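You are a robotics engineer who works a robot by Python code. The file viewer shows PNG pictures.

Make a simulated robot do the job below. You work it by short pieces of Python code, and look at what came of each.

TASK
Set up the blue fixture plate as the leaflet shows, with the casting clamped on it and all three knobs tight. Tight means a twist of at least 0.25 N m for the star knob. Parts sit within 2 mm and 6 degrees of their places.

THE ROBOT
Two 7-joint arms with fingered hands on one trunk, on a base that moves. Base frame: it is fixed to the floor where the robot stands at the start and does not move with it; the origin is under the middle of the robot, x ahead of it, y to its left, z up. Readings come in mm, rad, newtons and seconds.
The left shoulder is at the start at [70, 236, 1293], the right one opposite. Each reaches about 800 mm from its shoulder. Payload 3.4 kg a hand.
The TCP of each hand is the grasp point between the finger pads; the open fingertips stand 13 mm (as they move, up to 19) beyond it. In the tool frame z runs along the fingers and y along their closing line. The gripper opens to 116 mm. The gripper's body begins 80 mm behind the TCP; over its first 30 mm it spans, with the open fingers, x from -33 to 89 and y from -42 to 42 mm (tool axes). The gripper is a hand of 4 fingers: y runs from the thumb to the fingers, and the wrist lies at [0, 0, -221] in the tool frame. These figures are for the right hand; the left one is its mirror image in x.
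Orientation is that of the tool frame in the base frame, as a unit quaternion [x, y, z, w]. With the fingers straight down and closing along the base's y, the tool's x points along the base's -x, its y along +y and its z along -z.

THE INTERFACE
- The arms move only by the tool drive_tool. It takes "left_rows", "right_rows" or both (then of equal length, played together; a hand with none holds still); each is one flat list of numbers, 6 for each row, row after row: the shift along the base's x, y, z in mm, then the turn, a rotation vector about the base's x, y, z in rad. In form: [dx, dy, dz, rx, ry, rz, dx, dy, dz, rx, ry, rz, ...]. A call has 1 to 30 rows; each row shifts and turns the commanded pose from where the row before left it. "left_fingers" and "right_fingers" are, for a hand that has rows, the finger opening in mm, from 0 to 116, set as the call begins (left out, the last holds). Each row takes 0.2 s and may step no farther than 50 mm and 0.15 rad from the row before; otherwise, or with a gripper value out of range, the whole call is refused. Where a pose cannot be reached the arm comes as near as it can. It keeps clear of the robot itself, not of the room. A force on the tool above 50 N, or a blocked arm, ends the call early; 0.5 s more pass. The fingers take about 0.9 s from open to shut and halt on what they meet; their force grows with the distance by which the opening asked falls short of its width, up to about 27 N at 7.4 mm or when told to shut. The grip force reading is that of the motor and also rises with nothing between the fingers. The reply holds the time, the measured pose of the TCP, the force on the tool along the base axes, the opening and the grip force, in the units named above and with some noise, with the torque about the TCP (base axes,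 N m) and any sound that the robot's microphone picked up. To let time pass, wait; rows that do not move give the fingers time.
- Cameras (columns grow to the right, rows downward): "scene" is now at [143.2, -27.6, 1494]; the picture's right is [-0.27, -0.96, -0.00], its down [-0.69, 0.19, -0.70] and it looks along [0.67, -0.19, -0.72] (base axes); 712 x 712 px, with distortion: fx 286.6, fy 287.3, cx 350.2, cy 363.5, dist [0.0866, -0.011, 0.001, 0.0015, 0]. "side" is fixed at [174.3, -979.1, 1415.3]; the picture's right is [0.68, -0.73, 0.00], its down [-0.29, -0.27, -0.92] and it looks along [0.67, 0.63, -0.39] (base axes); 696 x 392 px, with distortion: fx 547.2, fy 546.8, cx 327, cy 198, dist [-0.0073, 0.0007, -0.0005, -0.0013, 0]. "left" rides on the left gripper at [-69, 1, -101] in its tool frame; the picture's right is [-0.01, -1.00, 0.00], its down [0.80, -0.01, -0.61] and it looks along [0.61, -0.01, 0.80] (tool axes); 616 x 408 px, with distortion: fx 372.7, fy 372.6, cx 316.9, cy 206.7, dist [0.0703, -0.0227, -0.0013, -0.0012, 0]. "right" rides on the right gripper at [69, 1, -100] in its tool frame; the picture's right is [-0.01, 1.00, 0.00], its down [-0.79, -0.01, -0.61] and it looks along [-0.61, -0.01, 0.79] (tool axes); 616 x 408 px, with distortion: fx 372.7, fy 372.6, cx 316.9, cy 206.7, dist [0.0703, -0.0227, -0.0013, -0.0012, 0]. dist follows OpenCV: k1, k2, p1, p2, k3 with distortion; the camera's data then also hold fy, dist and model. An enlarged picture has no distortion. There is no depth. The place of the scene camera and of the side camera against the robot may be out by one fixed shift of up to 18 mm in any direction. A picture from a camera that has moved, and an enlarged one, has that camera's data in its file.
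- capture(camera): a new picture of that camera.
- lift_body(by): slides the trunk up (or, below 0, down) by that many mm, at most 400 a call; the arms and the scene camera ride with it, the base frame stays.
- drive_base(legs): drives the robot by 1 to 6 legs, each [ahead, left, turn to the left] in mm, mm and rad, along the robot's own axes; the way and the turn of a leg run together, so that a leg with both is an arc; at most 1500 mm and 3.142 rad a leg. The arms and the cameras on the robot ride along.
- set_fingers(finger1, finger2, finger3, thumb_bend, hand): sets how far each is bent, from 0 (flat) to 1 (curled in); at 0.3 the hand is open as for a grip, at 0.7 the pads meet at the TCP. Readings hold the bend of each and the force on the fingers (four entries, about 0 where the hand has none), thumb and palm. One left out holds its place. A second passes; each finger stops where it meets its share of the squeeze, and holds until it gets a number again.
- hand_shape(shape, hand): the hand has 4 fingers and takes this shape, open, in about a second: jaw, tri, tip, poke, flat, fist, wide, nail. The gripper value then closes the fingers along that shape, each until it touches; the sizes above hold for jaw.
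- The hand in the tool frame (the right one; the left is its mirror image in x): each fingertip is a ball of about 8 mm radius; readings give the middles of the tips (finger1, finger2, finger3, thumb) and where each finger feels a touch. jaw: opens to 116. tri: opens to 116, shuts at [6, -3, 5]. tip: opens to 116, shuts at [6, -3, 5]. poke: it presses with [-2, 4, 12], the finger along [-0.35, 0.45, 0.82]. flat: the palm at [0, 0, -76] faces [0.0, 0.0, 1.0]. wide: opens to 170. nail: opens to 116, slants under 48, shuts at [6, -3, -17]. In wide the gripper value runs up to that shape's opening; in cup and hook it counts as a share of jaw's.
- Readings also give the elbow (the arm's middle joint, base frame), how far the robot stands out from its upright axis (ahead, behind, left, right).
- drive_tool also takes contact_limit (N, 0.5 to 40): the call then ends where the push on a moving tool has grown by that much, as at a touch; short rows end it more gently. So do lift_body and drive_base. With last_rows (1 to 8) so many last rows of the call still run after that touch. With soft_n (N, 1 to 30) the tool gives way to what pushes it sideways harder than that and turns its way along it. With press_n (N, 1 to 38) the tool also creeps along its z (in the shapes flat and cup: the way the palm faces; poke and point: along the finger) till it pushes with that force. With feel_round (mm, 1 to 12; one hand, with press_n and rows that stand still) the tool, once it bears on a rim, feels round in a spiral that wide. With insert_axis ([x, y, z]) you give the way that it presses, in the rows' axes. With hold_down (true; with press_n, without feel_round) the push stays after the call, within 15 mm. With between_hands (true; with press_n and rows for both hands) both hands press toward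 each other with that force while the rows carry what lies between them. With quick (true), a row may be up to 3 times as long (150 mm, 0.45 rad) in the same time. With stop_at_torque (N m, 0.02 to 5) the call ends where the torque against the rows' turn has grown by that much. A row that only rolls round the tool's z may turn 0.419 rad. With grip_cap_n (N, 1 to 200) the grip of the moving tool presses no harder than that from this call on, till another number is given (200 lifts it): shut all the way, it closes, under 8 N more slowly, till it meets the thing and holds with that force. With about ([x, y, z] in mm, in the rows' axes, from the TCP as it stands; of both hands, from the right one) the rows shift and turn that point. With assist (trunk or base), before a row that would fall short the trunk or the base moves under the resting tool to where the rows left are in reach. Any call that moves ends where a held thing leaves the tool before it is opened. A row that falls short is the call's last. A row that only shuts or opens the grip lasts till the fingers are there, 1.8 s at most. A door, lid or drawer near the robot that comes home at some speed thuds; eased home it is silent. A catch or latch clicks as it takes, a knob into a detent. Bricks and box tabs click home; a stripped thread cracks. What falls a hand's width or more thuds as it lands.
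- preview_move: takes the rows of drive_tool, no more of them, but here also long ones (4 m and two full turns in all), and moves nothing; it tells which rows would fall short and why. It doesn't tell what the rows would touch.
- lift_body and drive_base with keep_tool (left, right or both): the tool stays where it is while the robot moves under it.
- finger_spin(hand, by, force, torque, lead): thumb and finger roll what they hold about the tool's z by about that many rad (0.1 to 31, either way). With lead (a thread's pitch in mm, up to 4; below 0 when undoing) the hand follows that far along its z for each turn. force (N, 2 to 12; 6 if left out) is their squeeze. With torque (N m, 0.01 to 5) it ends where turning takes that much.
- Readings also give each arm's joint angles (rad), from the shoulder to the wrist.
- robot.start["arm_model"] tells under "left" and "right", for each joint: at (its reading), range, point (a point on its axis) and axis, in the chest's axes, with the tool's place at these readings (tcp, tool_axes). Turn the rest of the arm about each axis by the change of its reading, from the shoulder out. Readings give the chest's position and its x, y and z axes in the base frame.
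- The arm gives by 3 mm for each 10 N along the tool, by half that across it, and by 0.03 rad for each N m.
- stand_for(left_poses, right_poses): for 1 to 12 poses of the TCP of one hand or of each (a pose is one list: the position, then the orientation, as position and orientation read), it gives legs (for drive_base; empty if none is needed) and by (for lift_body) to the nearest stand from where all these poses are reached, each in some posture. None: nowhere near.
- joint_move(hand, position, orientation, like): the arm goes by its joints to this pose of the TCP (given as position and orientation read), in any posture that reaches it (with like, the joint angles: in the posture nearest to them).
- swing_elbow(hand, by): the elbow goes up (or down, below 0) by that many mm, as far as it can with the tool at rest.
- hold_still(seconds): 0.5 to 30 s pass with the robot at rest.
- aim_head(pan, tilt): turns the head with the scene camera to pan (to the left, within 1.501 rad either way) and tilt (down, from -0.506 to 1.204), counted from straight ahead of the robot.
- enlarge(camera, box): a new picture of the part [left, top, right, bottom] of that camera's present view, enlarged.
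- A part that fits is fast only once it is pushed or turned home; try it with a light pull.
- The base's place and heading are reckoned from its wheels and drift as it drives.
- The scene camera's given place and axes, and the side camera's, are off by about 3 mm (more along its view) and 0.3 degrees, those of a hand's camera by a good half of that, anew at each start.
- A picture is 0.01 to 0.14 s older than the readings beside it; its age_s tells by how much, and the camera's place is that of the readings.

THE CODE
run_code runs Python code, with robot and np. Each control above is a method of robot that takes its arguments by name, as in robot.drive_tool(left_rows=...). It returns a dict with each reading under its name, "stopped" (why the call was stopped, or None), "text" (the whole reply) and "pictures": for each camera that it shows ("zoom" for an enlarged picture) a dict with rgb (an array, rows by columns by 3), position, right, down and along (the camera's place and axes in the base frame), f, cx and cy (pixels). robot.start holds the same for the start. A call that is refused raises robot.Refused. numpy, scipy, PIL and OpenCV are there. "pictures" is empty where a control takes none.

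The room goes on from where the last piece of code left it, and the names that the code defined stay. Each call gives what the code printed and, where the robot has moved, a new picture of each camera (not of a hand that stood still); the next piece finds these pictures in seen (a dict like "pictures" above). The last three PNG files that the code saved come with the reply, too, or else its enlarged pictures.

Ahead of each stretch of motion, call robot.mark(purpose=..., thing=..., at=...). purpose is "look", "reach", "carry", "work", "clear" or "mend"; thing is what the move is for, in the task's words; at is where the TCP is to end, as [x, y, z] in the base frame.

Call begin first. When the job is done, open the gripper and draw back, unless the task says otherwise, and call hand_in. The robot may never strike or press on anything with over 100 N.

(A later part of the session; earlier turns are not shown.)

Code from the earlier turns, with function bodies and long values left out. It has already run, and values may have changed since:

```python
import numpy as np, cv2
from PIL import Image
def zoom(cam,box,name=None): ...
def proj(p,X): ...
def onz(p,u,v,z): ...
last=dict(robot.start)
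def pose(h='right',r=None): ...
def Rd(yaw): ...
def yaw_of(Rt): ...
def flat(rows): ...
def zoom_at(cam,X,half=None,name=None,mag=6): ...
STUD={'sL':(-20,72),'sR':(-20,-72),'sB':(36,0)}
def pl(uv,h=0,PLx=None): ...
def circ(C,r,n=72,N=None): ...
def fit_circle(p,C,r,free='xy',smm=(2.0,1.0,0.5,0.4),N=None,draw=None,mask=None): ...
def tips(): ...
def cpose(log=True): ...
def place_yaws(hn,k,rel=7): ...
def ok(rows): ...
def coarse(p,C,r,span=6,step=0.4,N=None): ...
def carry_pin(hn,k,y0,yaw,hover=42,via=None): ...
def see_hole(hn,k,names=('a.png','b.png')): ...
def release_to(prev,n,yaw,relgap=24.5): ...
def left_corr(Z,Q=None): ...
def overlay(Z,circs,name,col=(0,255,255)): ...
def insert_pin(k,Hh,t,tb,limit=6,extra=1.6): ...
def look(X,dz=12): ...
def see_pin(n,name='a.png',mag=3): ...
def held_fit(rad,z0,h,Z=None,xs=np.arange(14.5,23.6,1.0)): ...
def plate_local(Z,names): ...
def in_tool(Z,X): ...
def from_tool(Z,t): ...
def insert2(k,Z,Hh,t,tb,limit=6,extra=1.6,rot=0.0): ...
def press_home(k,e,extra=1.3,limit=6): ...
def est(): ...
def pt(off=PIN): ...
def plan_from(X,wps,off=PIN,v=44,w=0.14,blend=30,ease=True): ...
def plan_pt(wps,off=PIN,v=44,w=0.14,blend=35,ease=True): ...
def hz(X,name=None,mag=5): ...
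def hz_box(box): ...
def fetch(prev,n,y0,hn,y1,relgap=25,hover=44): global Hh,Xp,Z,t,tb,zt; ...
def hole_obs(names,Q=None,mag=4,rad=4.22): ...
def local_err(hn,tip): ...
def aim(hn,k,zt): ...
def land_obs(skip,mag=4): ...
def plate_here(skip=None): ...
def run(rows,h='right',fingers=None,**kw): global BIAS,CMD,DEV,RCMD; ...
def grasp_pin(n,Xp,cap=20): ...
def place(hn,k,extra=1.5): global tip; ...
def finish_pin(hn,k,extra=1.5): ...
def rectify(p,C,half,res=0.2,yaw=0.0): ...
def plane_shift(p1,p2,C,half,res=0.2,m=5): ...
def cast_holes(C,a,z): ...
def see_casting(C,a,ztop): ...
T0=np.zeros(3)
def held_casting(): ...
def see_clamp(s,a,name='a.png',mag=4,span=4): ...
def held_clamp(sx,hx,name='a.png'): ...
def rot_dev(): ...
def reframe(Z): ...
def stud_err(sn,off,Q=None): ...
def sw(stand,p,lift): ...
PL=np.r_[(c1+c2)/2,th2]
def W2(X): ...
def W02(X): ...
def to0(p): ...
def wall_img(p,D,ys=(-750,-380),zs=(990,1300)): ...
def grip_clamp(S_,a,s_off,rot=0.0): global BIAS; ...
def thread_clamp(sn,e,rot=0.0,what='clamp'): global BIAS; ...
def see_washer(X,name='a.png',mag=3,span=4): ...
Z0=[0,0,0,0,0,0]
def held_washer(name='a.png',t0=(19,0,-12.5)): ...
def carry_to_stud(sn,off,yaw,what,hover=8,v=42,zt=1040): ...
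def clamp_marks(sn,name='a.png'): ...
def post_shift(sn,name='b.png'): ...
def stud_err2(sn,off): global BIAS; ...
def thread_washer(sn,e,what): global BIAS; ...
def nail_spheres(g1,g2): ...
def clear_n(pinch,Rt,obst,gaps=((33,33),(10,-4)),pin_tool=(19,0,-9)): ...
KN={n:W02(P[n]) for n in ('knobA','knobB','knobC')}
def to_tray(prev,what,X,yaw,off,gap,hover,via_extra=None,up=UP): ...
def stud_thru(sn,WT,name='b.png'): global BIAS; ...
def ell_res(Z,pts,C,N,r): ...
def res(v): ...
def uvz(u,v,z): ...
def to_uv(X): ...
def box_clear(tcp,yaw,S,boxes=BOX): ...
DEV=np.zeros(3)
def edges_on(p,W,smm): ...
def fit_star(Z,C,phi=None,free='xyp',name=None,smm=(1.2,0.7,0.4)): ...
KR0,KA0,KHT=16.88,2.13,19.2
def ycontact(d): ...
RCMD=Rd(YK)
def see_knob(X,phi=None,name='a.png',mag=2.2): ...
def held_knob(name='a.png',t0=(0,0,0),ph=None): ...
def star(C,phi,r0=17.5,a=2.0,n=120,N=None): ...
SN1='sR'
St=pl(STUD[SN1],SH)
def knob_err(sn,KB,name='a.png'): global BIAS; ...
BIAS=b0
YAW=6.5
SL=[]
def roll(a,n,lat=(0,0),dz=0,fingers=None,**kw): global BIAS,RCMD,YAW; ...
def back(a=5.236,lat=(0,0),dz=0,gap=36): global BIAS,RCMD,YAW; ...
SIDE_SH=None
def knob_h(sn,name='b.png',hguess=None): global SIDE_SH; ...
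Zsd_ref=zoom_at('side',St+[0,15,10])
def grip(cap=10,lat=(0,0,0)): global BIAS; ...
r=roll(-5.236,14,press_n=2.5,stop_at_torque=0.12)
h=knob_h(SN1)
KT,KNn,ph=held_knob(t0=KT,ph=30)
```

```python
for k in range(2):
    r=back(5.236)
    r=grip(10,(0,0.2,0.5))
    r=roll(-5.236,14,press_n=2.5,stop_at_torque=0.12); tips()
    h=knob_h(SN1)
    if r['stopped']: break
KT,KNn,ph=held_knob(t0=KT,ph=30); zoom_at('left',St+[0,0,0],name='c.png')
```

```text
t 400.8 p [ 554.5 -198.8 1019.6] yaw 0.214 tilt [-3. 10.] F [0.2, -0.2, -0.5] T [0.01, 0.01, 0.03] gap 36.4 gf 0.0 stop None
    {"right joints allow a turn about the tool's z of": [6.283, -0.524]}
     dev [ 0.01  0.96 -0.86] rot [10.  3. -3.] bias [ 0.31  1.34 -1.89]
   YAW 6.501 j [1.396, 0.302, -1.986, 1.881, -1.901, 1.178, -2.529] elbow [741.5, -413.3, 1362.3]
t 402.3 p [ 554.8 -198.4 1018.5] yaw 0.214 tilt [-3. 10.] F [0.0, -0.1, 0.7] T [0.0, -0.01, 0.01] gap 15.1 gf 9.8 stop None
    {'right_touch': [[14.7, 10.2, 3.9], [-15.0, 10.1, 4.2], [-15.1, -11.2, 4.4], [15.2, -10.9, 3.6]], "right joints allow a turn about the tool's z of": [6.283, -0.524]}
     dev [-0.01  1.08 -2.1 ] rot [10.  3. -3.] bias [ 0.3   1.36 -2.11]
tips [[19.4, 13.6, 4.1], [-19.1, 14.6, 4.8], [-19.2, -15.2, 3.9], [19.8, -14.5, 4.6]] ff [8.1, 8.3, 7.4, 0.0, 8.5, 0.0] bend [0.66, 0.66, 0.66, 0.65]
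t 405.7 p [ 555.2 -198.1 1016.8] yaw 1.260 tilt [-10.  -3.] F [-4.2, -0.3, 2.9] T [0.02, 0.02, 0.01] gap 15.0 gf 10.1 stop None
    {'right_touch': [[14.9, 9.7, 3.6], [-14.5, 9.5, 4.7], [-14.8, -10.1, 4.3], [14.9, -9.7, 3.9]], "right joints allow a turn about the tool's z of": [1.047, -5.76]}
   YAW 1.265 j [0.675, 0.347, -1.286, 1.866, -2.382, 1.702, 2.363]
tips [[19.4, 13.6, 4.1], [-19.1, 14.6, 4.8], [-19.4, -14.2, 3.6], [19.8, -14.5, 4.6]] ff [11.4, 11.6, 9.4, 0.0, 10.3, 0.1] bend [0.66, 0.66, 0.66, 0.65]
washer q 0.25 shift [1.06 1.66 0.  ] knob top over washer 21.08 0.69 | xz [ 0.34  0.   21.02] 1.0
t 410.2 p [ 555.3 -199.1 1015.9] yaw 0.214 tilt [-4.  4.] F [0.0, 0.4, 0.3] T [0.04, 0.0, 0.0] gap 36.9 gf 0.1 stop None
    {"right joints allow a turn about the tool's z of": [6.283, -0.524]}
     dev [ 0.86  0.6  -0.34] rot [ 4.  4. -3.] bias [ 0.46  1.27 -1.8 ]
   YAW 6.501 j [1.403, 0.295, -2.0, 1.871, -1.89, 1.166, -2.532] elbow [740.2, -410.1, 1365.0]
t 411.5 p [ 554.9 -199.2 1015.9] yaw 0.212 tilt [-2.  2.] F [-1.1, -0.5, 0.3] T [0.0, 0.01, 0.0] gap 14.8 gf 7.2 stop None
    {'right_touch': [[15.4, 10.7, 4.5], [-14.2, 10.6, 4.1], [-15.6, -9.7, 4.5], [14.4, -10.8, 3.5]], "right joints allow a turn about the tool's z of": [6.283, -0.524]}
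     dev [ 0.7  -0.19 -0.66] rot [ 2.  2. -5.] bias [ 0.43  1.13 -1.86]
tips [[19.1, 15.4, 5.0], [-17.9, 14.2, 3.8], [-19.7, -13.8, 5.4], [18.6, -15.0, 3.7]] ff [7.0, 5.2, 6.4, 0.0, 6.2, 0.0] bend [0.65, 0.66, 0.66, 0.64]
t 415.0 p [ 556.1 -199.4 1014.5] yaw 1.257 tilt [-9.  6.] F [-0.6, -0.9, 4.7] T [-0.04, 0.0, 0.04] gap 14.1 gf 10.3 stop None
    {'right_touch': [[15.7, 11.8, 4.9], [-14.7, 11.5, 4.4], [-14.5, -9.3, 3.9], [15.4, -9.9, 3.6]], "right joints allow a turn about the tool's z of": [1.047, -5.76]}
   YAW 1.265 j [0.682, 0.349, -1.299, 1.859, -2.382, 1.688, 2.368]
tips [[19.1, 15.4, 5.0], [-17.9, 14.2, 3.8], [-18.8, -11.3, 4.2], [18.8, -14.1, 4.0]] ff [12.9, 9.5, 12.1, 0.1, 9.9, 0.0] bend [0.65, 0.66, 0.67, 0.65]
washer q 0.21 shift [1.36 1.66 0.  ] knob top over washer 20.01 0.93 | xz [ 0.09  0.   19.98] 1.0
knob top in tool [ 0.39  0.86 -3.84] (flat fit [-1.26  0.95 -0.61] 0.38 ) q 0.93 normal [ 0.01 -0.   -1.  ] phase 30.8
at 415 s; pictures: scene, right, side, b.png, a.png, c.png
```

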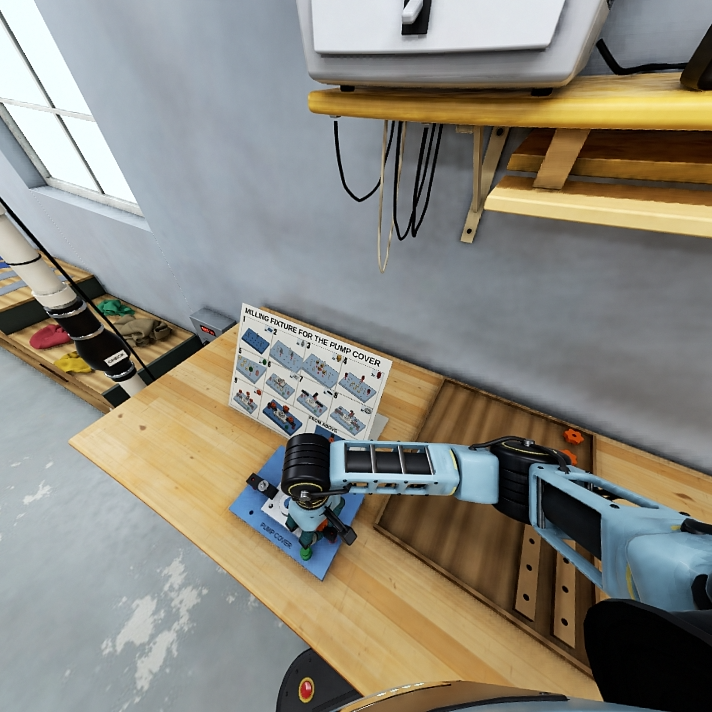

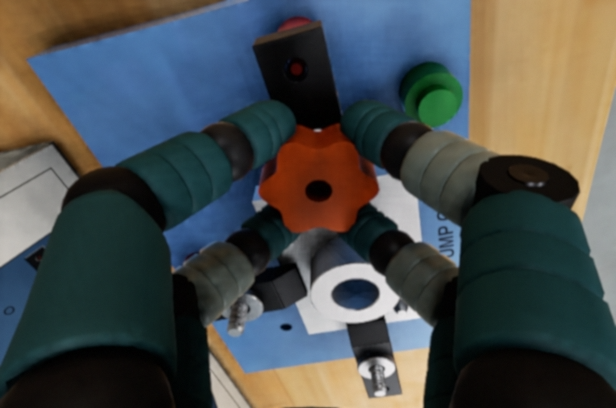

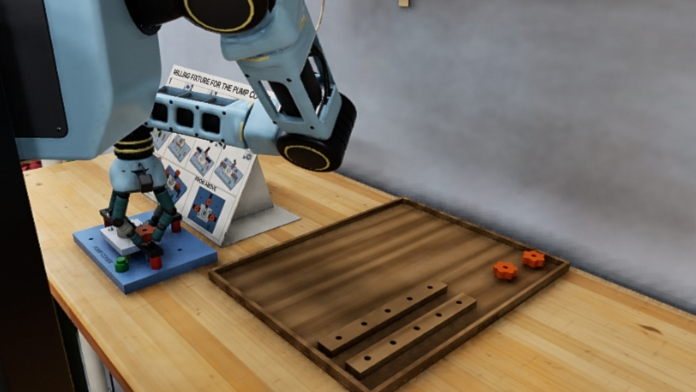

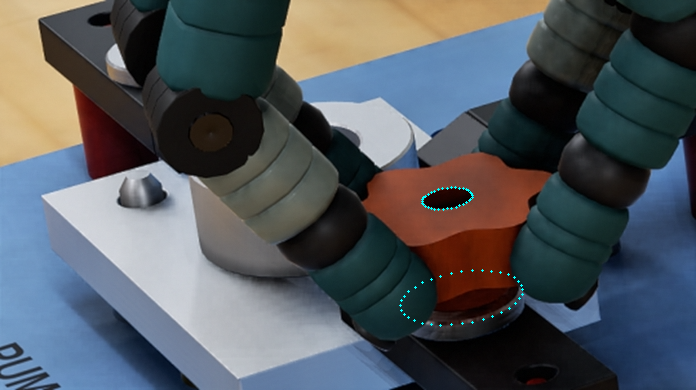

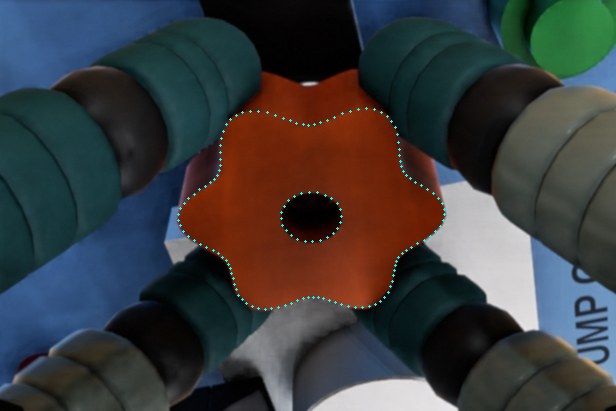

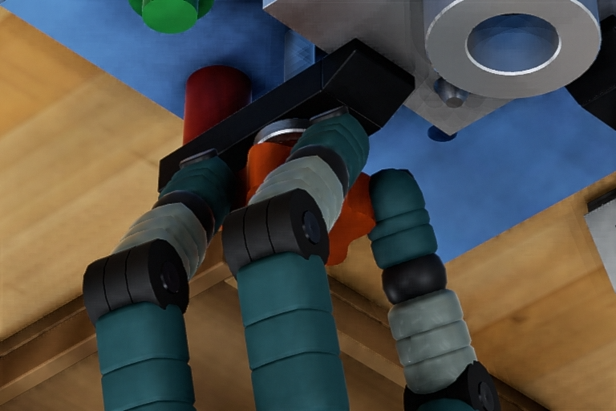

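```python
def back(a=5.236,d=(0,0,0),gap=36):
    global YAW,RCMD,BIAS
    n=int(np.ceil(abs(a)/0.41)); rows=np.zeros((n+1,6)); rows[1:,5]=a/n; rows[0,:3]=d
    b0=BIAS.copy(); r=run(rows,fingers=gap); BIAS=b0; YAW+=a; RCMD=Rd(YAW); print('   YAW',round(YAW,3),'j',r['right_joint angles'],'elbow',r['right_elbow']); return r
REF=zoom('side',[68,200,224,288])
r=back(5.236,d=(0,0,4.8)); tips()
Kp,phi,q=see_knob(pl(STUD[SN1],38+h),YAW+np.radians(30))
```

```text
t 418.3 p [ 555.5 -199.6 1018.1] yaw 0.218 tilt [ 1. 12.] F [-1.1, 1.0, 0.6] T [0.01, 0.04, 0.02] gap 37.2 gf 0.0 stop None
    {"right joints allow a turn about the tool's z of": [6.283, -0.524]}
     dev [-0.89  0.87 -0.94] rot [12. -1.  1.] bias [ 0.15  1.32 -1.91]
   YAW 6.501 j [1.408, 0.295, -2.002, 1.88, -1.897, 1.166, -2.527] elbow [742.0, -410.0, 1364.8]
tips [[18.5, 25.8, 3.6], [-19.5, 26.1, 4.2], [-19.1, -26.4, 4.9], [18.8, -26.0, 4.1]] ff [0.0, 0.0, 0.0, 0.0, 0.0, 0.0] bend [0.58, 0.57, 0.58, 0.57]
knob [ 555.64 -199.52 1018.41    7.13] 0.93 free z [ 555.15 -199.64 1019.22    7.13] 0.97 hole (array([ 555.79, -199.51, 1018.41,    4.3 ]), 1.0) in tool [ 0.47 -0.26  0.19] phase 36.2
at 418 s; pictures: scene, right, side, a.png
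```

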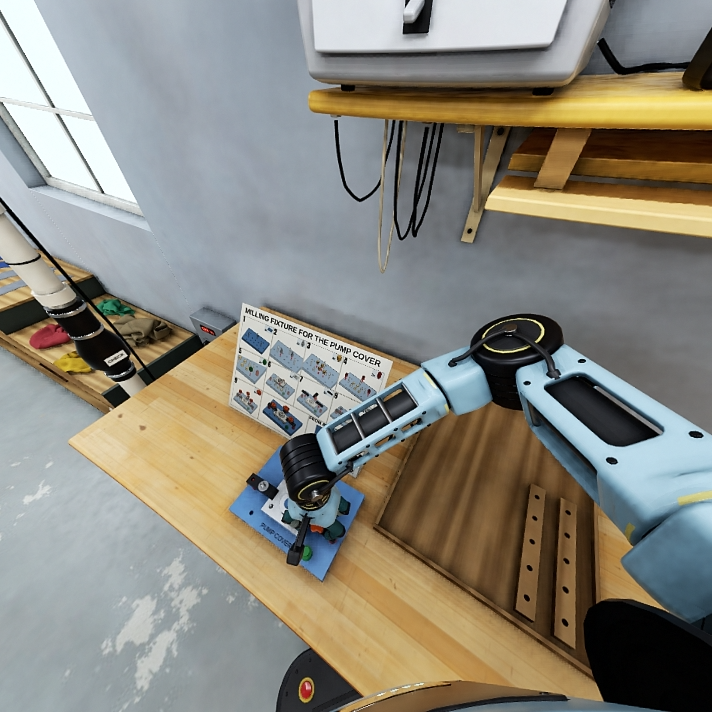

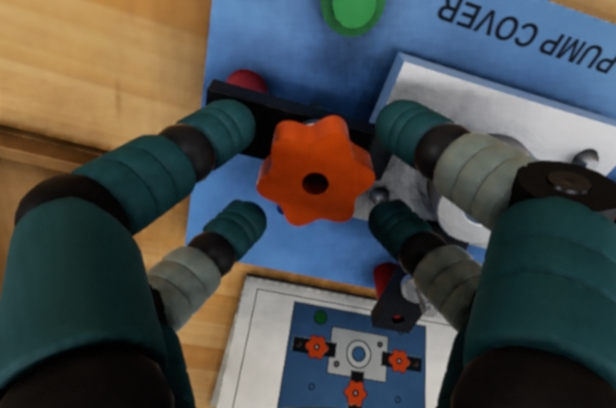

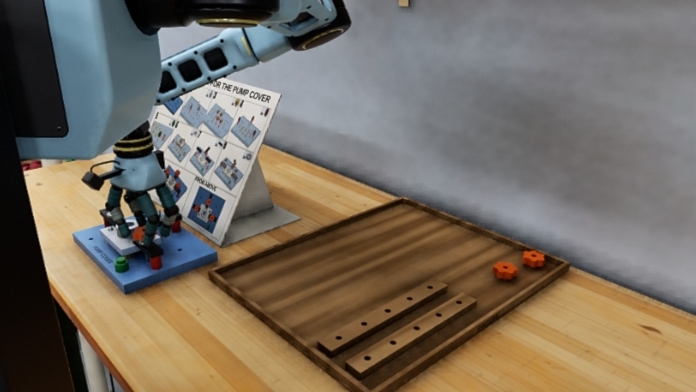

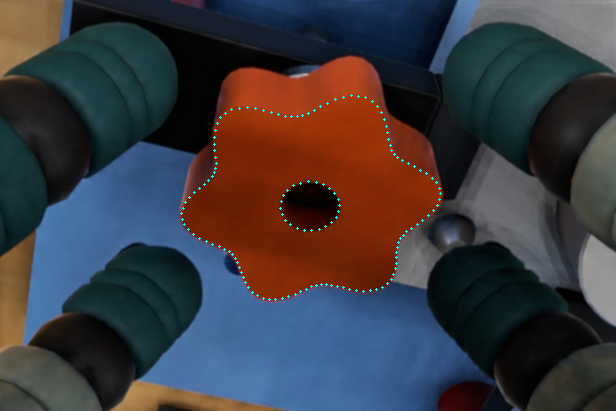

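```python
lat=Kp-est()[0]; print(lat)
r=grip(14,np.clip(np.r_[lat[:2],0],-0.8,0.8))
r=roll(-5.236,27,press_n=2,stop_at_torque=0.12); tips()
h=knob_h(SN1)
KT,KNn,ph=held_knob(t0=(0,0,0),ph=30); zoom_at('left',St+[0,0,0],name='c.png')
```

```text
[-0.41 -0.36 -0.19]
t 420.9 p [ 555.2 -200.  1017.9] yaw 0.216 tilt [ 1. 10.] F [1.2, -0.6, -0.2] T [-0.03, 0.0, 0.0] gap 16.2 gf 12.6 stop None
    {'right_touch': [[13.8, 10.7, 4.0], [-14.5, 10.7, 4.2], [-14.5, -9.5, 3.9], [15.7, -10.8, 3.7]], "right joints allow a turn about the tool's z of": [6.283, -0.524]}
     dev [-0.8   0.24 -0.82] rot [10. -1. -1.] bias [ 0.17  1.21 -1.89]
tips [[18.8, 14.0, 4.5], [-18.7, 14.1, 4.5], [-19.5, -12.9, 4.2], [18.7, -14.9, 4.3]] ff [10.8, 9.7, 9.7, 0.1, 9.2, 0.1] bend [0.66, 0.66, 0.67, 0.64]
t 427.3 p [ 554.2 -198.9 1015.1] yaw 1.267 tilt [-12.   3.] F [1.5, 1.5, 2.1] T [0.02, -0.04, 0.09] gap 15.8 gf 14.7 stop stopped in row 27 (right hand): the torque grew by the amount asked; the commanded pose is now the measured one
    {'right_touch': [[14.7, 10.6, 4.5], [-14.1, 10.4, 2.4], [-15.5, -9.3, 4.1], [15.6, -11.9, 3.8]], "right joints allow a turn about the tool's z of": [1.047, -5.76], 'stopped in row 27 (right hand)': 'the torque grew by the amount asked; the commanded pose is now the measured one'}
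   YAW 1.267 j [0.688, 0.351, -1.302, 1.866, -2.375, 1.689, 2.367]
tips [[18.7, 13.6, 3.6], [-18.9, 13.0, 2.6], [-18.9, -11.6, 3.5], [18.5, -14.0, 3.7]] ff [19.6, 12.1, 20.4, 0.0, 12.6, 0.0] bend [0.67, 0.67, 0.68, 0.65]
washer q 0.26 shift [0.81 1.32 0.  ] knob top over washer 19.3 0.64 | xz [ 0.42  0.   19.18] 1.0
knob top in tool [ 0.62 -0.55 -1.41] (flat fit [-0.28 -0.36  0.  ] 0.55 ) q 0.54 normal [-0.03 -0.02 -1.  ] phase 34.3
at 427 s; pictures: scene, right, side, b.png, a.png, c.png
```

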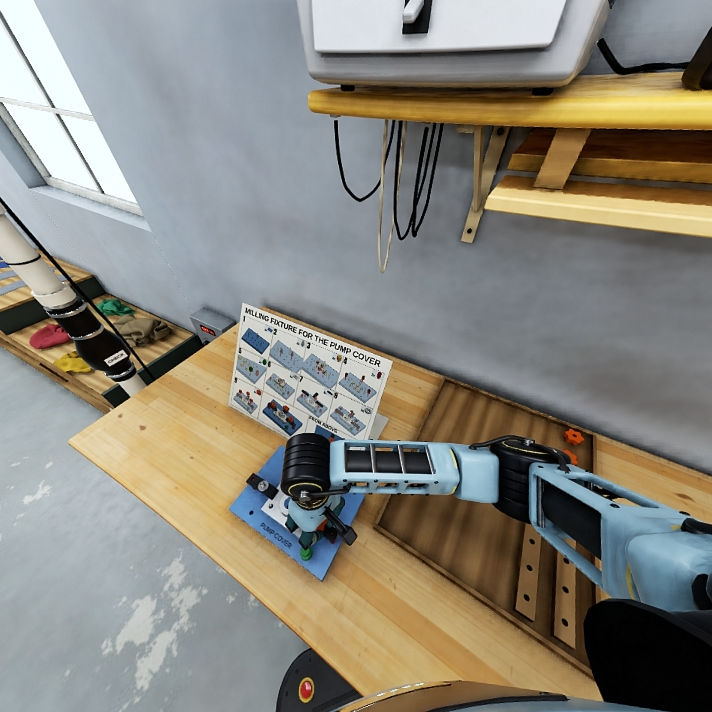

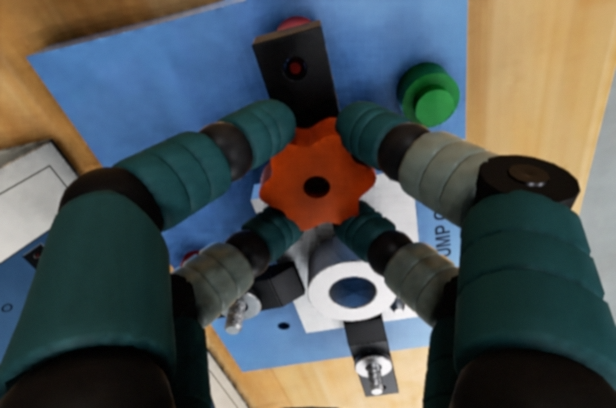

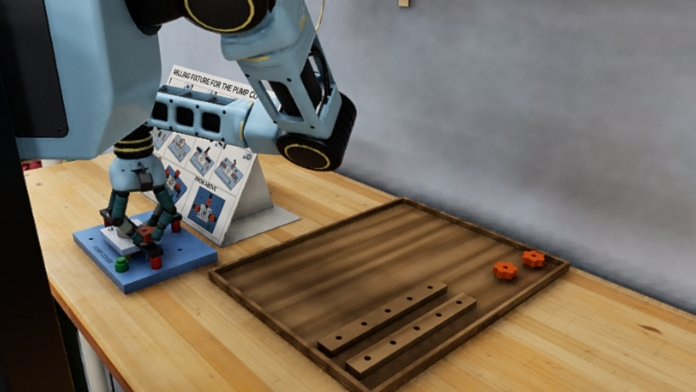

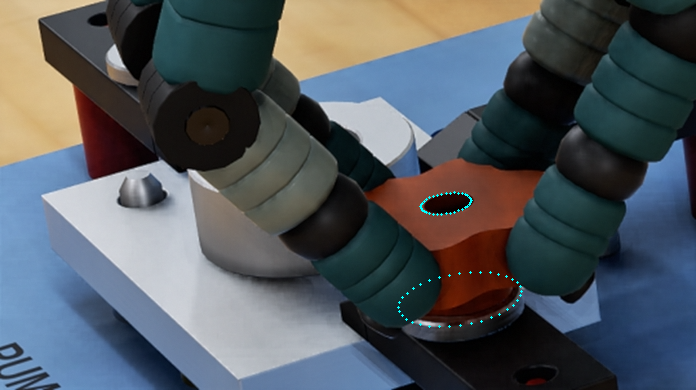

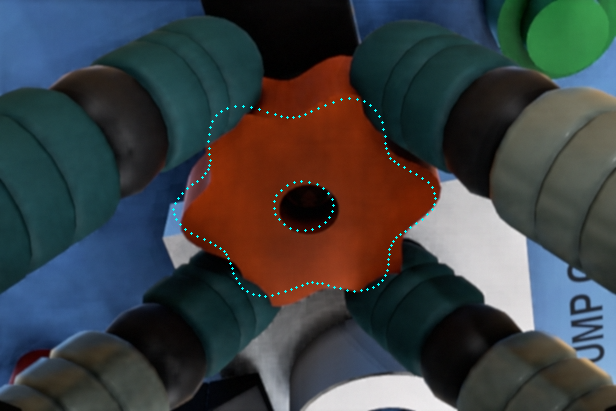

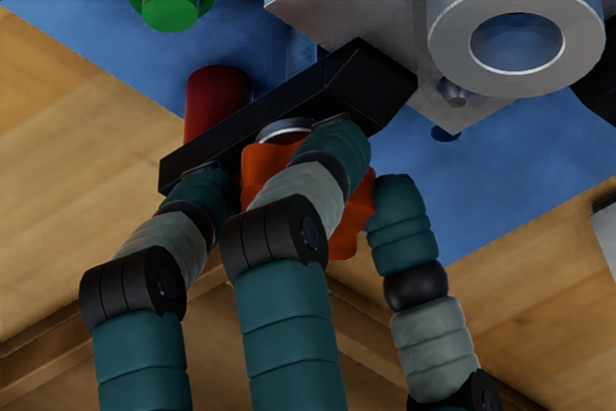

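```python
KT,KNn,ph=held_knob(t0=(0,0,-2),ph=42)
a=np.pi+np.radians(ph-60)
r=back(a,d=(0,0,3.0)); tips()
Kp,phi,q=see_knob(pl(STUD[SN1],38+19.2),YAW); print(Kp-est()[0],DEV)
```

```text
knob top in tool [ 0.41  0.25 -1.83] (flat fit [ 0.54  0.24 -2.  ] 0.8 ) q 0.9 normal [ 0.01  0.01 -1.  ] phase 40.6
t 429.5 p [ 555.4 -199.3 1019.4] yaw -2.214 tilt [ 10. -11.] F [-0.2, 0.3, 0.3] T [-0.03, 0.03, -0.05] gap 36.9 gf 0.0 stop None
    {"right joints allow a turn about the tool's z of": [3.84, -2.967]}
     dev [ 1.45 -0.55  0.85] rot [-11. -10.  -1.] bias [ 0.56  1.07 -1.59]
   YAW 4.07 j [1.138, 0.358, -1.735, 1.868, -2.061, 1.417, -0.197] elbow [730.9, -437.8, 1306.1]
tips [[19.4, 26.2, 4.8], [-18.8, 26.0, 5.4], [-18.8, -25.6, 4.8], [18.3, -26.1, 3.6]] ff [0.0, 0.0, 0.1, 0.1, 0.1, 0.0] bend [0.58, 0.58, 0.57, 0.57]
knob [ 554.17 -197.81 1017.6     4.08] 0.97 free z [ 553.99 -198.   1017.19    4.08] 0.97 hole (array([ 554.15, -197.69, 1017.6 ,    4.3 ]), 1.0) in tool [ 0.48 -0.68  0.43] phase 0.4
[-0.26  0.79 -0.43] [ 1.45 -0.55  0.85]
at 430 s; pictures: scene, right, side, a.png
```

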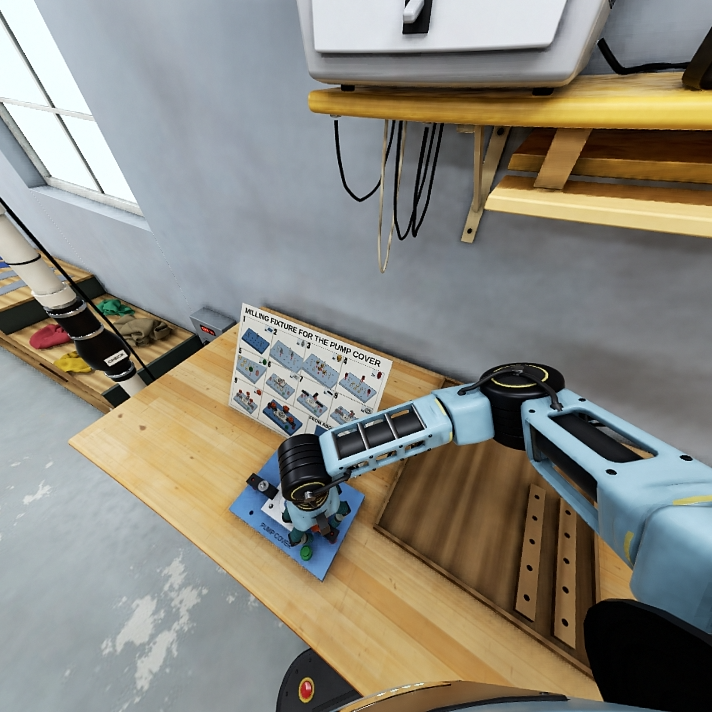

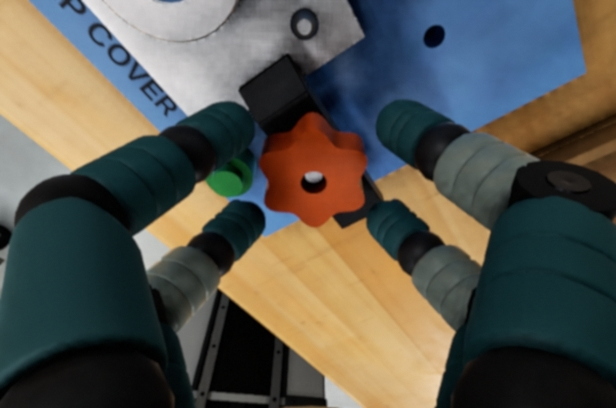

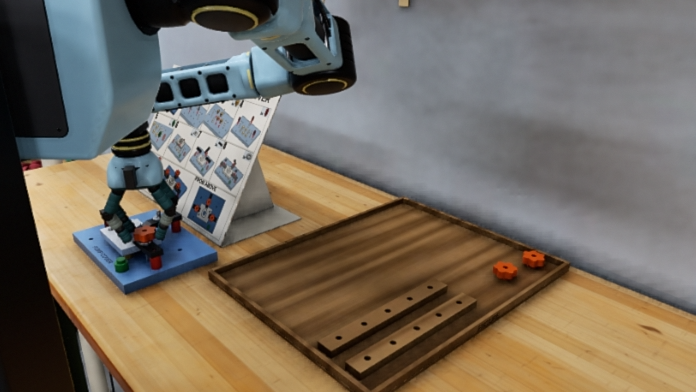

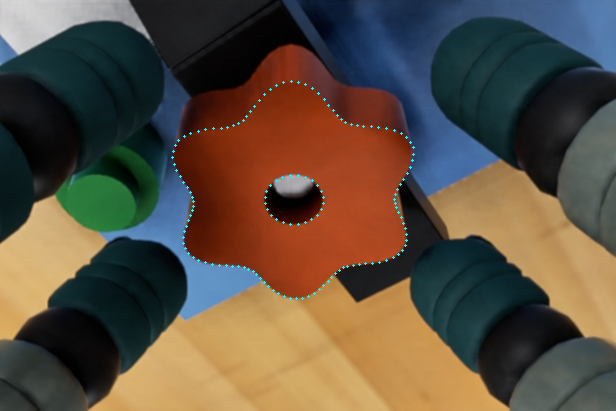

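```python
PBOX=[60,196,232,293+4]
def plate_pic(): return zoom('side',PBOX)
PREF=plate_pic()
def plate_move(Z=None):
    Z=Z or plate_pic(); g=lambda z:cv2.cvtColor(z['rgb'],cv2.COLOR_RGB2GRAY).astype(np.float32); A_,B_=g(PREF),g(Z); out=[]
    s=PREF['rgb'].shape[1]/(PBOX[2]-PBOX[0])
    for (x,y) in ((78,240),(125,284),(213,253)):
        u,v=int((x-PBOX[0])*s),int((y-PBOX[1])*s); w=22; m=14
        T_=A_[v-w:v+w,u-w:u+w]; S_=B_[max(v-w-m,0):v+w+m,max(u-w-m,0):u+w+m]; M=cv2.matchTemplate(S_,T_,cv2.TM_CCOEFF_NORMED); j,i=np.unravel_index(M.argmax(),M.shape)
        out.append((round((i+max(u-w-m,0)-(u-w))/s*1.75,1),round((j+max(v-w-m,0)-(v-w))/s*1.75,1),round(float(M.max()),2)))
    print('   plate corners moved (mm in picture, match):',out); return max(np.hypot(o[0],o[1]) for o in out)
robot.mark(purpose='work',thing='tighten the first star knob',at=[float(v) for v in est()[0]])
r=grip(27,(-0.2,0.6,0))
def knob_az(ph0):
    global KT
    KT,N_,ph=held_knob(t0=KT,ph=ph0); return ph,np.degrees(YAW)+((ph-ph0+30)%60-30)+ph0
KT=np.array([0.3,0,0.]); ph,az=knob_az(0); print('knob azimuth',az)
for k in range(4):
    t0=r['right_wrist_torque'][2]
    r=roll(-0.3,5,stop_at_torque=max(0.1,0.45-t0)); tips(); ph,az=knob_az((ph+30)%60-30); print('knob azimuth',az)
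    mv=plate_move()
    if r['stopped'] or mv>1.2: break
zoom_at('side',St+[0,15,10],name='b.png'); zoom_at('left',St+[0,0,0],name='c.png')
```

```text
t 431.2 p [ 554.1 -199.5 1017.7] yaw -2.217 tilt [ 11. -13.] F [-0.4, -0.6, 0.3] T [-0.05, 0.02, 0.05] gap 15.5 gf 18.6 stop None
    {'right_touch': [[14.6, 9.1, 3.8], [-14.7, 10.3, 3.8], [-15.4, -11.5, 3.4], [16.8, -10.2, 3.0]], "right joints allow a turn about the tool's z of": [3.84, -2.967]}
     dev [ 0.7  -1.06 -0.71] rot [-13. -11.  -4.] bias [ 0.43  0.98 -1.87]
tips [[19.0, 13.7, 3.7], [-18.6, 13.0, 3.6], [-19.6, -14.9, 3.7], [19.7, -13.0, 2.7]] ff [18.1, 17.0, 17.7, 0.0, 14.7, 0.0] bend [0.67, 0.67, 0.66, 0.65]
knob top in tool [ 0.04 -0.32 -0.15] (flat fit [-0.07 -0.32  0.  ] 0.82 ) q 0.81 normal [ 0.01  0.   -1.  ] phase 0.5
knob azimuth 233.68377167636774
t 432.7 p [ 554.5 -199.6 1017.3] yaw -2.502 tilt [  4. -18.] F [2.6, -0.9, 0.9] T [-0.14, 0.12, 0.16] gap 15.2 gf 26.6 stop None
    {'right_touch': [[15.0, 7.8, 3.1], [-15.8, 10.4, 4.0], [-14.8, -11.3, 4.4], [15.6, -9.4, 1.1]], "right joints allow a turn about the tool's z of": [3.491, -3.142]}
     dev [ 0.81 -1.13 -0.9 ] rot [-18.  -4.  11.] bias [ 0.45  0.97 -1.9 ]
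   YAW 3.77 j [1.096, 0.36, -1.696, 1.855, -2.079, 1.447, 0.07]
tips [[19.0, 11.0, 3.6], [-18.6, 13.0, 3.6], [-19.6, -14.9, 3.7], [19.7, -9.4, 2.1]] ff [29.1, 25.2, 38.8, 0.1, 24.0, 0.0] bend [0.68, 0.67, 0.66, 0.65]
knob top in tool [-0.44 -0.62 -0.5 ] (flat fit [-0.63 -0.63 -0.15] 0.75 ) q 0.81 normal [-0.01  0.01 -1.  ] phase 3.9
knob azimuth 219.8555739990537
   plate corners moved (mm in picture, match): [(np.float64(0.0), np.float64(0.0), 1.0), (np.float64(0.0), np.float64(0.0), 1.0), (np.float64(0.0), np.float64(0.0), 1.0)]
t 434.1 p [ 554.4 -199.9 1017.4] yaw -2.806 tilt [  3. -16.] F [1.9, -2.3, 0.8] T [-0.09, 0.14, 0.21] gap 15.1 gf 27.8 stop None
    {'right_touch': [[15.5, 8.7, 3.7], [-15.2, 9.3, 3.6], [-14.9, -11.5, 4.1], [16.3, -8.4, 1.6]], "right joints allow a turn about the tool's z of": [3.142, -3.491]}
     dev [ 0.86 -1.08 -0.71] rot [-16.  -3.   7.] bias [ 0.46  0.97 -1.87]
   YAW 3.47 j [1.054, 0.365, -1.656, 1.857, -2.108, 1.475, 0.354]
tips [[19.0, 11.0, 3.6], [-18.6, 13.0, 3.6], [-19.6, -14.9, 3.7], [20.0, -8.8, 1.0]] ff [30.1, 26.0, 39.9, 0.0, 25.1, 0.0] bend [0.68, 0.67, 0.66, 0.66]
knob top in tool [-0.5  -0.65 -0.31] (flat fit [-0.31 -0.7  -0.5 ] 0.82 ) q 0.8 normal [-0.    0.02 -1.  ] phase 4.3
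knob azimuth 203.14985469830515
   plate corners moved (mm in picture, match): [(np.float64(0.0), np.float64(0.0), 1.0), (np.float64(0.0), np.float64(0.0), 1.0), (np.float64(0.0), np.float64(0.0), 1.0)]
t 435.6 p [ 555.8 -200.2 1018.3] yaw -3.100 tilt [ -2. -18.] F [-0.7, -4.4, 0.0] T [-0.03, 0.19, 0.35] gap 15.1 gf 26.8 stop None
    {'right_touch': [[14.9, 8.2, 2.6], [-14.8, 9.8, 4.1], [-15.0, -11.2, 3.6], [15.5, -8.0, 1.1]], "right joints allow a turn about the tool's z of": [2.793, -3.84]}
     dev [ 1.81 -2.23 -0.45] rot [-18.   2.  14.] bias [ 0.62  0.77 -1.82]
   YAW 3.17 j [1.012, 0.368, -1.613, 1.854, -2.131, 1.503, 0.625]
tips [[19.0, 11.0, 3.6], [-18.6, 13.0, 3.6], [-19.6, -14.9, 3.7], [20.0, -8.8, 1.0]] ff [32.5, 26.5, 41.2, 0.0, 25.5, 0.0] bend [0.69, 0.67, 0.67, 0.66]
knob top in tool [-0.55 -0.62 -0.2 ] (flat fit [-0.42 -0.67 -0.31] 0.78 ) q 0.8 normal [ 0.    0.02 -1.  ] phase 5.7
knob azimuth 187.33143896418028
   plate corners moved (mm in picture, match): [(np.float64(0.0), np.float64(0.0), 1.0), (np.float64(0.0), np.float64(0.0), 1.0), (np.float64(0.0), np.float64(0.0), 1.0)]
t 437.5 p [ 555.4 -200.3 1018.1] yaw 2.899 tilt [ -8. -17.] F [0.5, -1.8, 0.2] T [0.01, 0.14, 0.35] gap 15.0 gf 26.8 stop stopped in row 5 (right hand): the torque grew by the amount asked; the commanded pose is now the measured one
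    {'right_touch': [[15.7, 8.7, 2.9], [-14.7, 9.8, 3.4], [-15.4, -11.7, 3.8], [15.9, -8.2, 1.2]], "right joints allow a turn about the tool's z of": [2.618, -4.014], 'stopped in row 5 (right hand)': 'the torque grew by the amount asked; the commanded pose is now the measured one'}
   YAW 2.899 j [0.969, 0.374, -1.571, 1.857, -2.157, 1.529, 0.887]
tips [[19.0, 11.0, 3.6], [-18.6, 13.0, 3.6], [-18.4, -13.4, 4.3], [20.0, -10.0, 0.7]] ff [38.0, 26.1, 44.8, 0.1, 27.6, 0.0] bend [0.69, 0.67, 0.67, 0.66]
knob top in tool [-0.34 -0.67 -0.36] (flat fit [-0.44 -0.67 -0.2 ] 0.79 ) q 0.79 normal [ 0.    0.01 -1.  ] phase 7.5
knob azimuth 173.59611280750883
   plate corners moved (mm in picture, match): [(np.float64(0.0), np.float64(0.0), 1.0), (np.float64(0.0), np.float64(0.0), 1.0), (np.float64(0.0), np.float64(0.0), 1.0)]
at 438 s; pictures: scene, right, side, a.png, b.png, c.png
```

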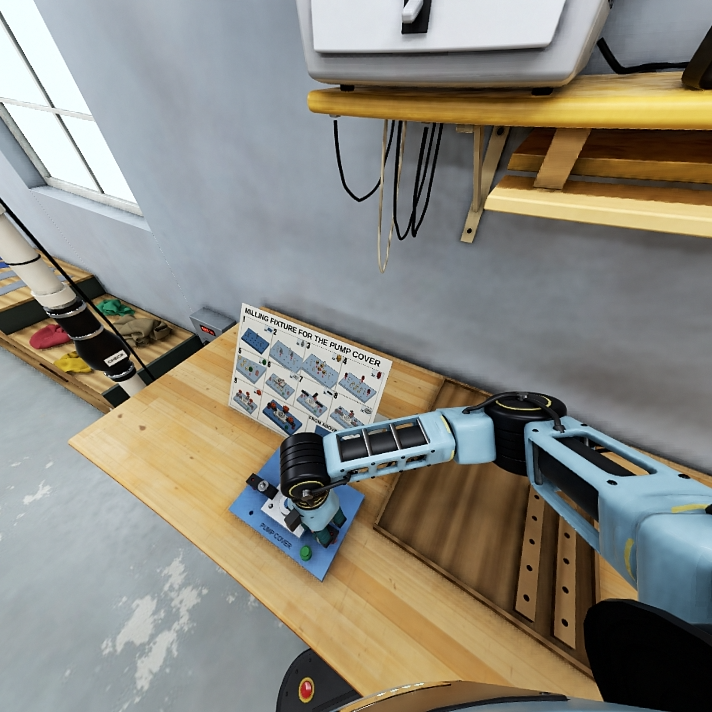

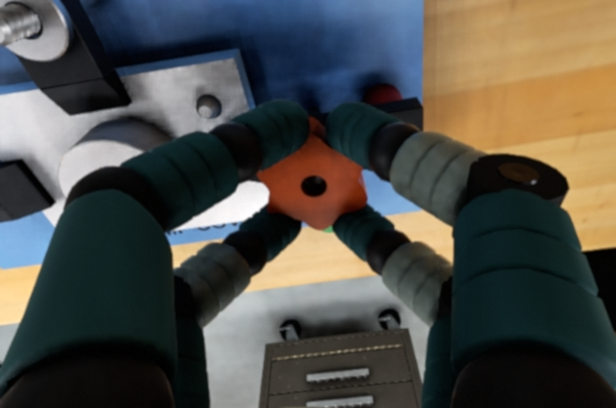

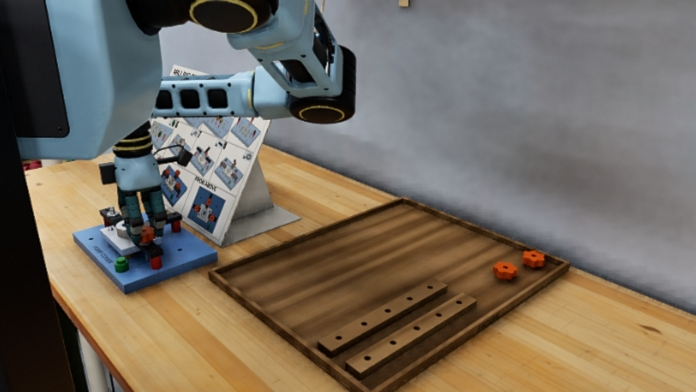

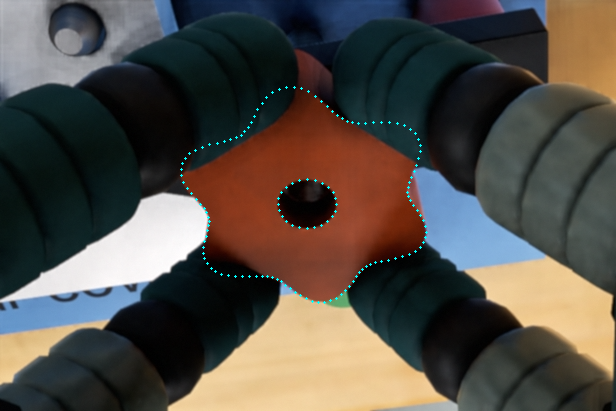

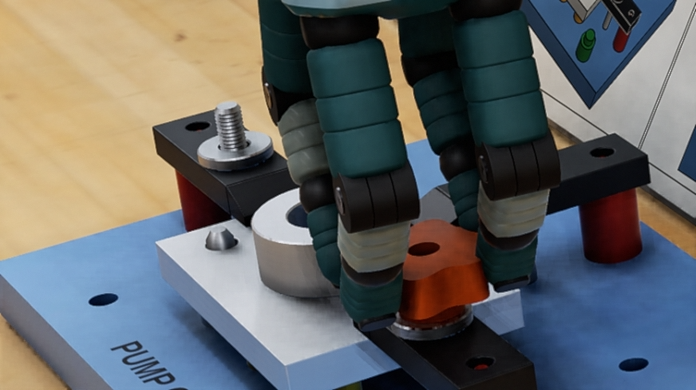

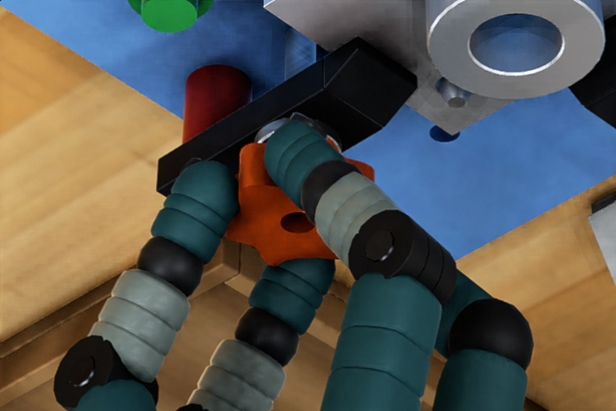

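```python
Zf=zoom_at('scene',np.array([985,-655,965.]),mag=8,name='a.png'); im=Zf['rgb'].copy()
KF={}
for n in ('knobB','knobC'):
    X=np.r_[KN[n][:2],966.7]; Z=zoom_at('scene',X,mag=12); C=coarse(Z,X,4.3,9); x,q=fit_star(Z,C,free='xyp',name=('b.png' if n=='knobB' else 'c.png')); print(n,x[:4],q,to_uv(x[:3])); KF[n]=x[:4]
print(Zf['rgb'].shape)
```

```text
knobB [ 939.82 -637.44  966.7     0.03] 0.14 [ 398.36 -477.41]
knobC [1009.58 -663.62  966.7     0.1 ] 0.36 [ 469.99 -497.91]
(712, 712, 3)
at 438 s; pictures: a.png, b.png, c.png
```

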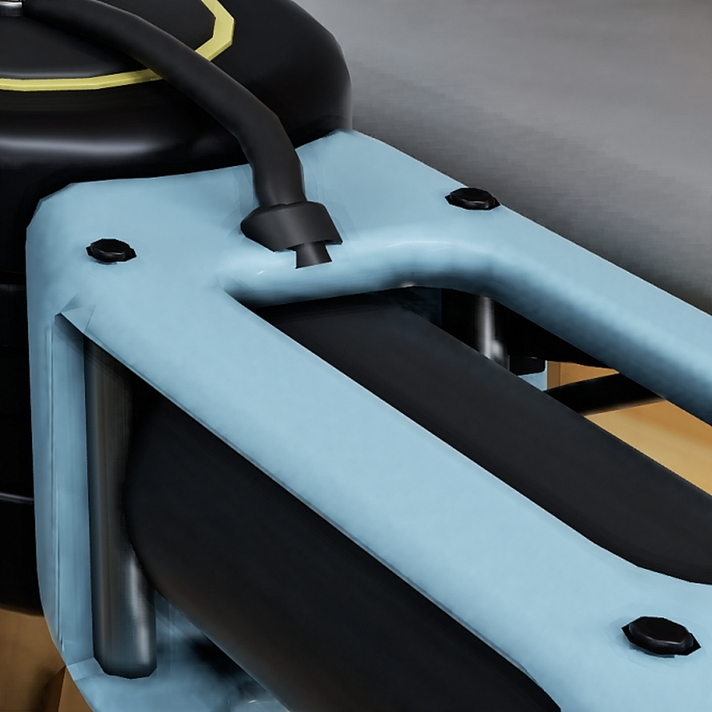

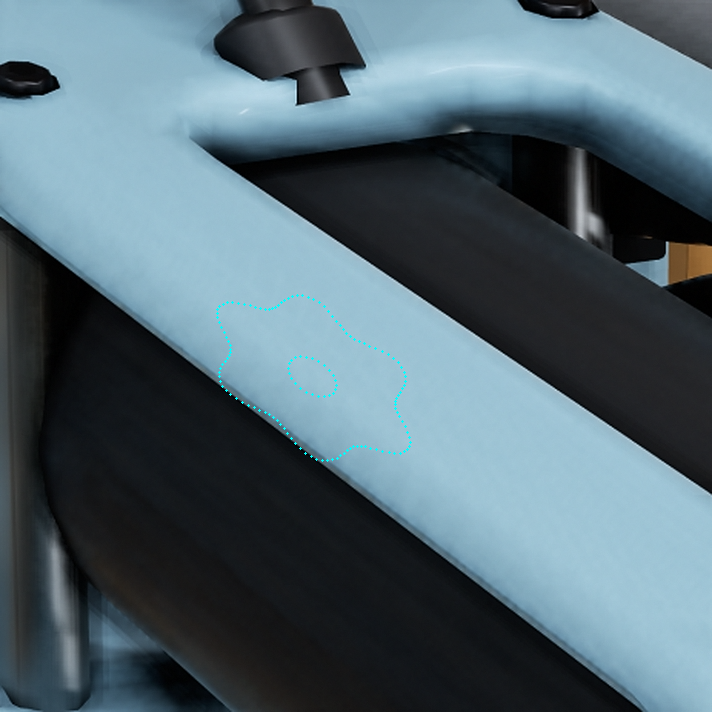

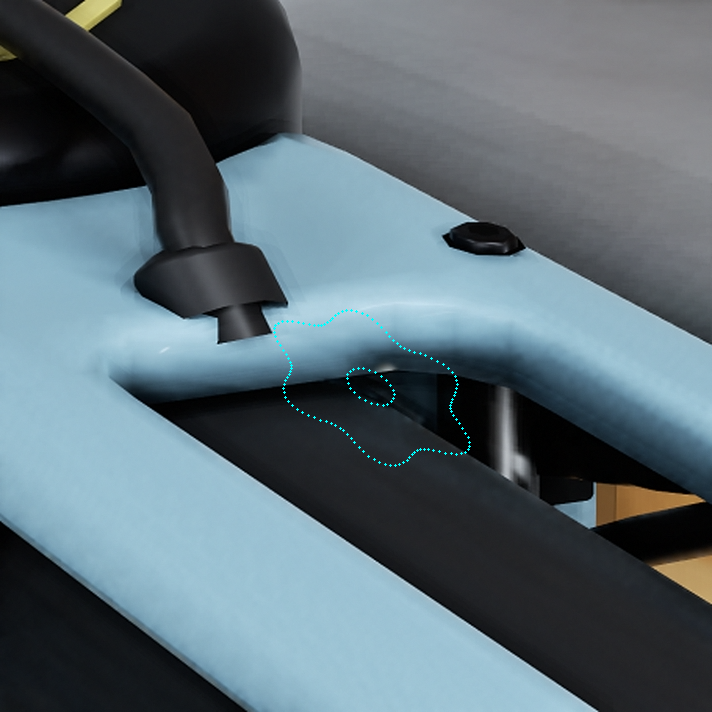

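```python
SOFF=np.array([1.9,-12.4,-6.7])
Zf=zoom('side',[470,232,586,297],'a.png')
for n,(u,v) in (('knobB',(505.5,266)),('knobC',(533,256))):
    Z=zoom('side',[round(u-29),round(v-13),round(u+29),round(v+20)]); X=onz(robot.capture(camera='side')['pictures']['side'],u,v,960.0); C=coarse(Z,X,4.3,9); x,q=fit_star(Z,C,free='xyp',name=('b.png' if n=='knobB' else 'c.png')); KF[n]=np.r_[x[:3]-SOFF,x[3]]; print(n,KF[n],q,to_uv(KF[n][:3]))
```

```text
knobB [ 938.45 -653.28  966.7    -0.01] 1.0 [ 398.26 -493.3 ]
knobC [1007.34 -671.1   966.7     0.39] 1.0 [ 468.36 -505.54]
at 438 s; pictures: a.png, b.png, c.png
```

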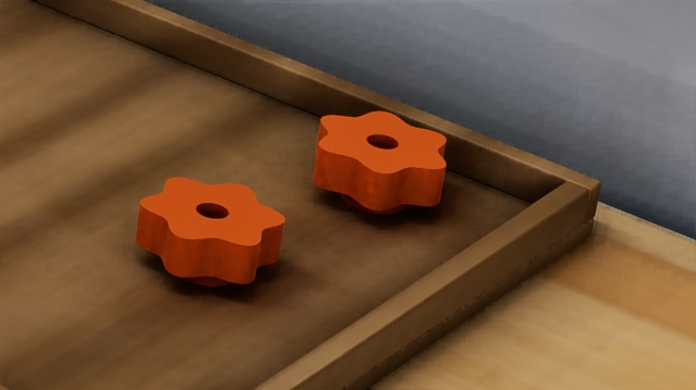

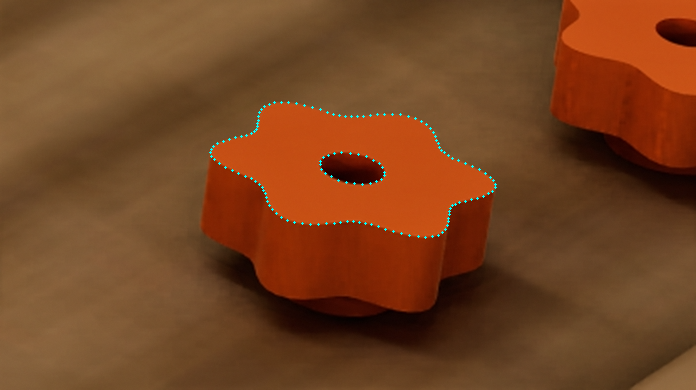

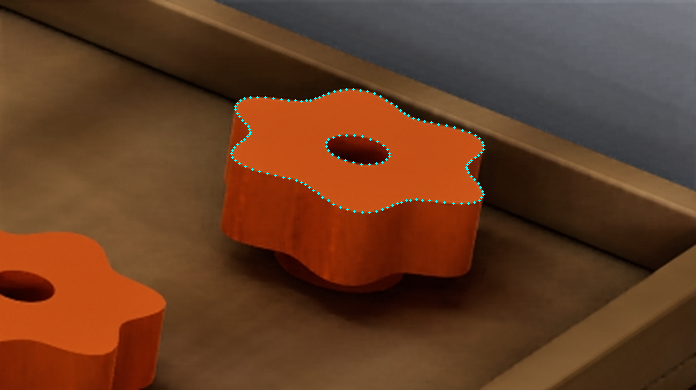

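```python
sd=robot.capture(camera='side')['pictures']['side']
print('w3 by side',onz(sd,469.3,281,950.9-6.7)-SOFF)
for n,(u,v) in dict(right_in=(256,389),corner_in=(566,181),back_in=(100,0),corner_out=(600,181)).items():
    X=onz(Zf,u,v,952.9)-SOFF; print(n,to_uv(X),'rel B',to_uv(X)-to_uv(KF['knobB'][:3]),'rel C',to_uv(X)-to_uv(KF['knobC'][:3]))
for u,v in ((600,205),(696,247)):
    X=onz(Zf,u,v,942.4-6.7)-SOFF; print('table back edge rel C',to_uv(X)-to_uv(KF['knobC'][:3]))
print([ (n,[round(float((KF[n][3]+np.radians(ph)+k*np.pi/3)),2) for k in range(-1,6)]) for n in KF for ph in (0,30)])
```

```text
w3 by side [ 884.59 -619.52  950.9 ]
right_in [ 338.62 -542.15] rel B [-59.64 -48.85] rel C [-129.74  -36.61]
corner_in [ 497.99 -546.35] rel B [ 99.73 -53.05] rel C [ 29.63 -40.81]
back_in [ 500.03 -394.55] rel B [101.77  98.76] rel C [ 31.67 111.  ]
corner_out [ 505.07 -552.84] rel B [106.81 -59.54] rel C [ 36.7 -47.3]
table back edge rel C [ 54.65 -41.96]
table back edge rel C [ 51.84 -71.  ]
[('knobB', [-1.05, -0.01, 1.04, 2.09, 3.14, 4.18, 5.23]), ('knobB', [-0.53, 0.52, 1.56, 2.61, 3.66, 4.71, 5.75]), ('knobC', [-0.65, 0.39, 1.44, 2.49, 3.53, 4.58, 5.63]), ('knobC', [-0.13, 0.92, 1.96, 3.01, 4.06, 5.1, 6.15])]
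at 438 s; pictures: none, as the robot has not moved
```

```python
KBp=np.array([947.0,-649.3,966.7]); YK=4.71
robot.mark(purpose='clear',thing='first star knob',at=[float(v) for v in est()[0]+[0,0,30]])
RCMD=Rd(YAW)
p,Rp=pose(); print('tilt now',((Rp*RCMD.inv()).as_rotvec()*1000).round())
r=run([Z0,[0,0,12,0,0,0],[0,0,18,0,0,0]],fingers=33); tips()
robot.mark(purpose='reach',thing='second star knob',at=[float(v) for v in KBp])
rows=plan_pt([([680,-320,1046],3.4),(np.r_[KBp[:2]+[-12,15],1020],4.6),(KBp+[0,0,27],YK)],off=T0,v=44,blend=30); print(len(rows))
print(robot.preview_move(right_rows=flat(rows))['text'])
zoom_at('side',pl((-20,0),30)+[0,0,0],name='b.png',mag=5); zoom_at('left',pl((-20,0),30),name='c.png',mag=5)
```

```text
tilt now [-17.   8.  -0.]
t 439.3 p [ 554.1 -200.6 1046. ] yaw 2.885 tilt [-10. -17.] F [0.0, -0.5, 0.3] T [0.0, 0.01, -0.03] gap 33.3 gf 0.2 stop None
    {"right joints allow a turn about the tool's z of": [2.443, -4.014]}
     dev [-0.54  0.5  -0.99] rot [-17.  10. -14.] bias [ 0.21  1.25 -1.92]
tips [[19.0, 24.9, 5.4], [-18.8, 25.0, 5.3], [-18.8, -25.1, 4.8], [17.9, -25.1, 5.8]] ff [0.1, 0.0, 0.0, 0.0, 0.1, 0.1] bend [0.58, 0.59, 0.59, 0.59]
16
every row is in reach
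right fingertips at the last pose, as now bent (base frame): [[971.0, -630.0, 988.0], [971.0, -668.0, 989.0], [921.0, -667.0, 988.0], [921.0, -630.0, 988.0]]
at 439 s; pictures: scene, right, side, b.png, c.png
```

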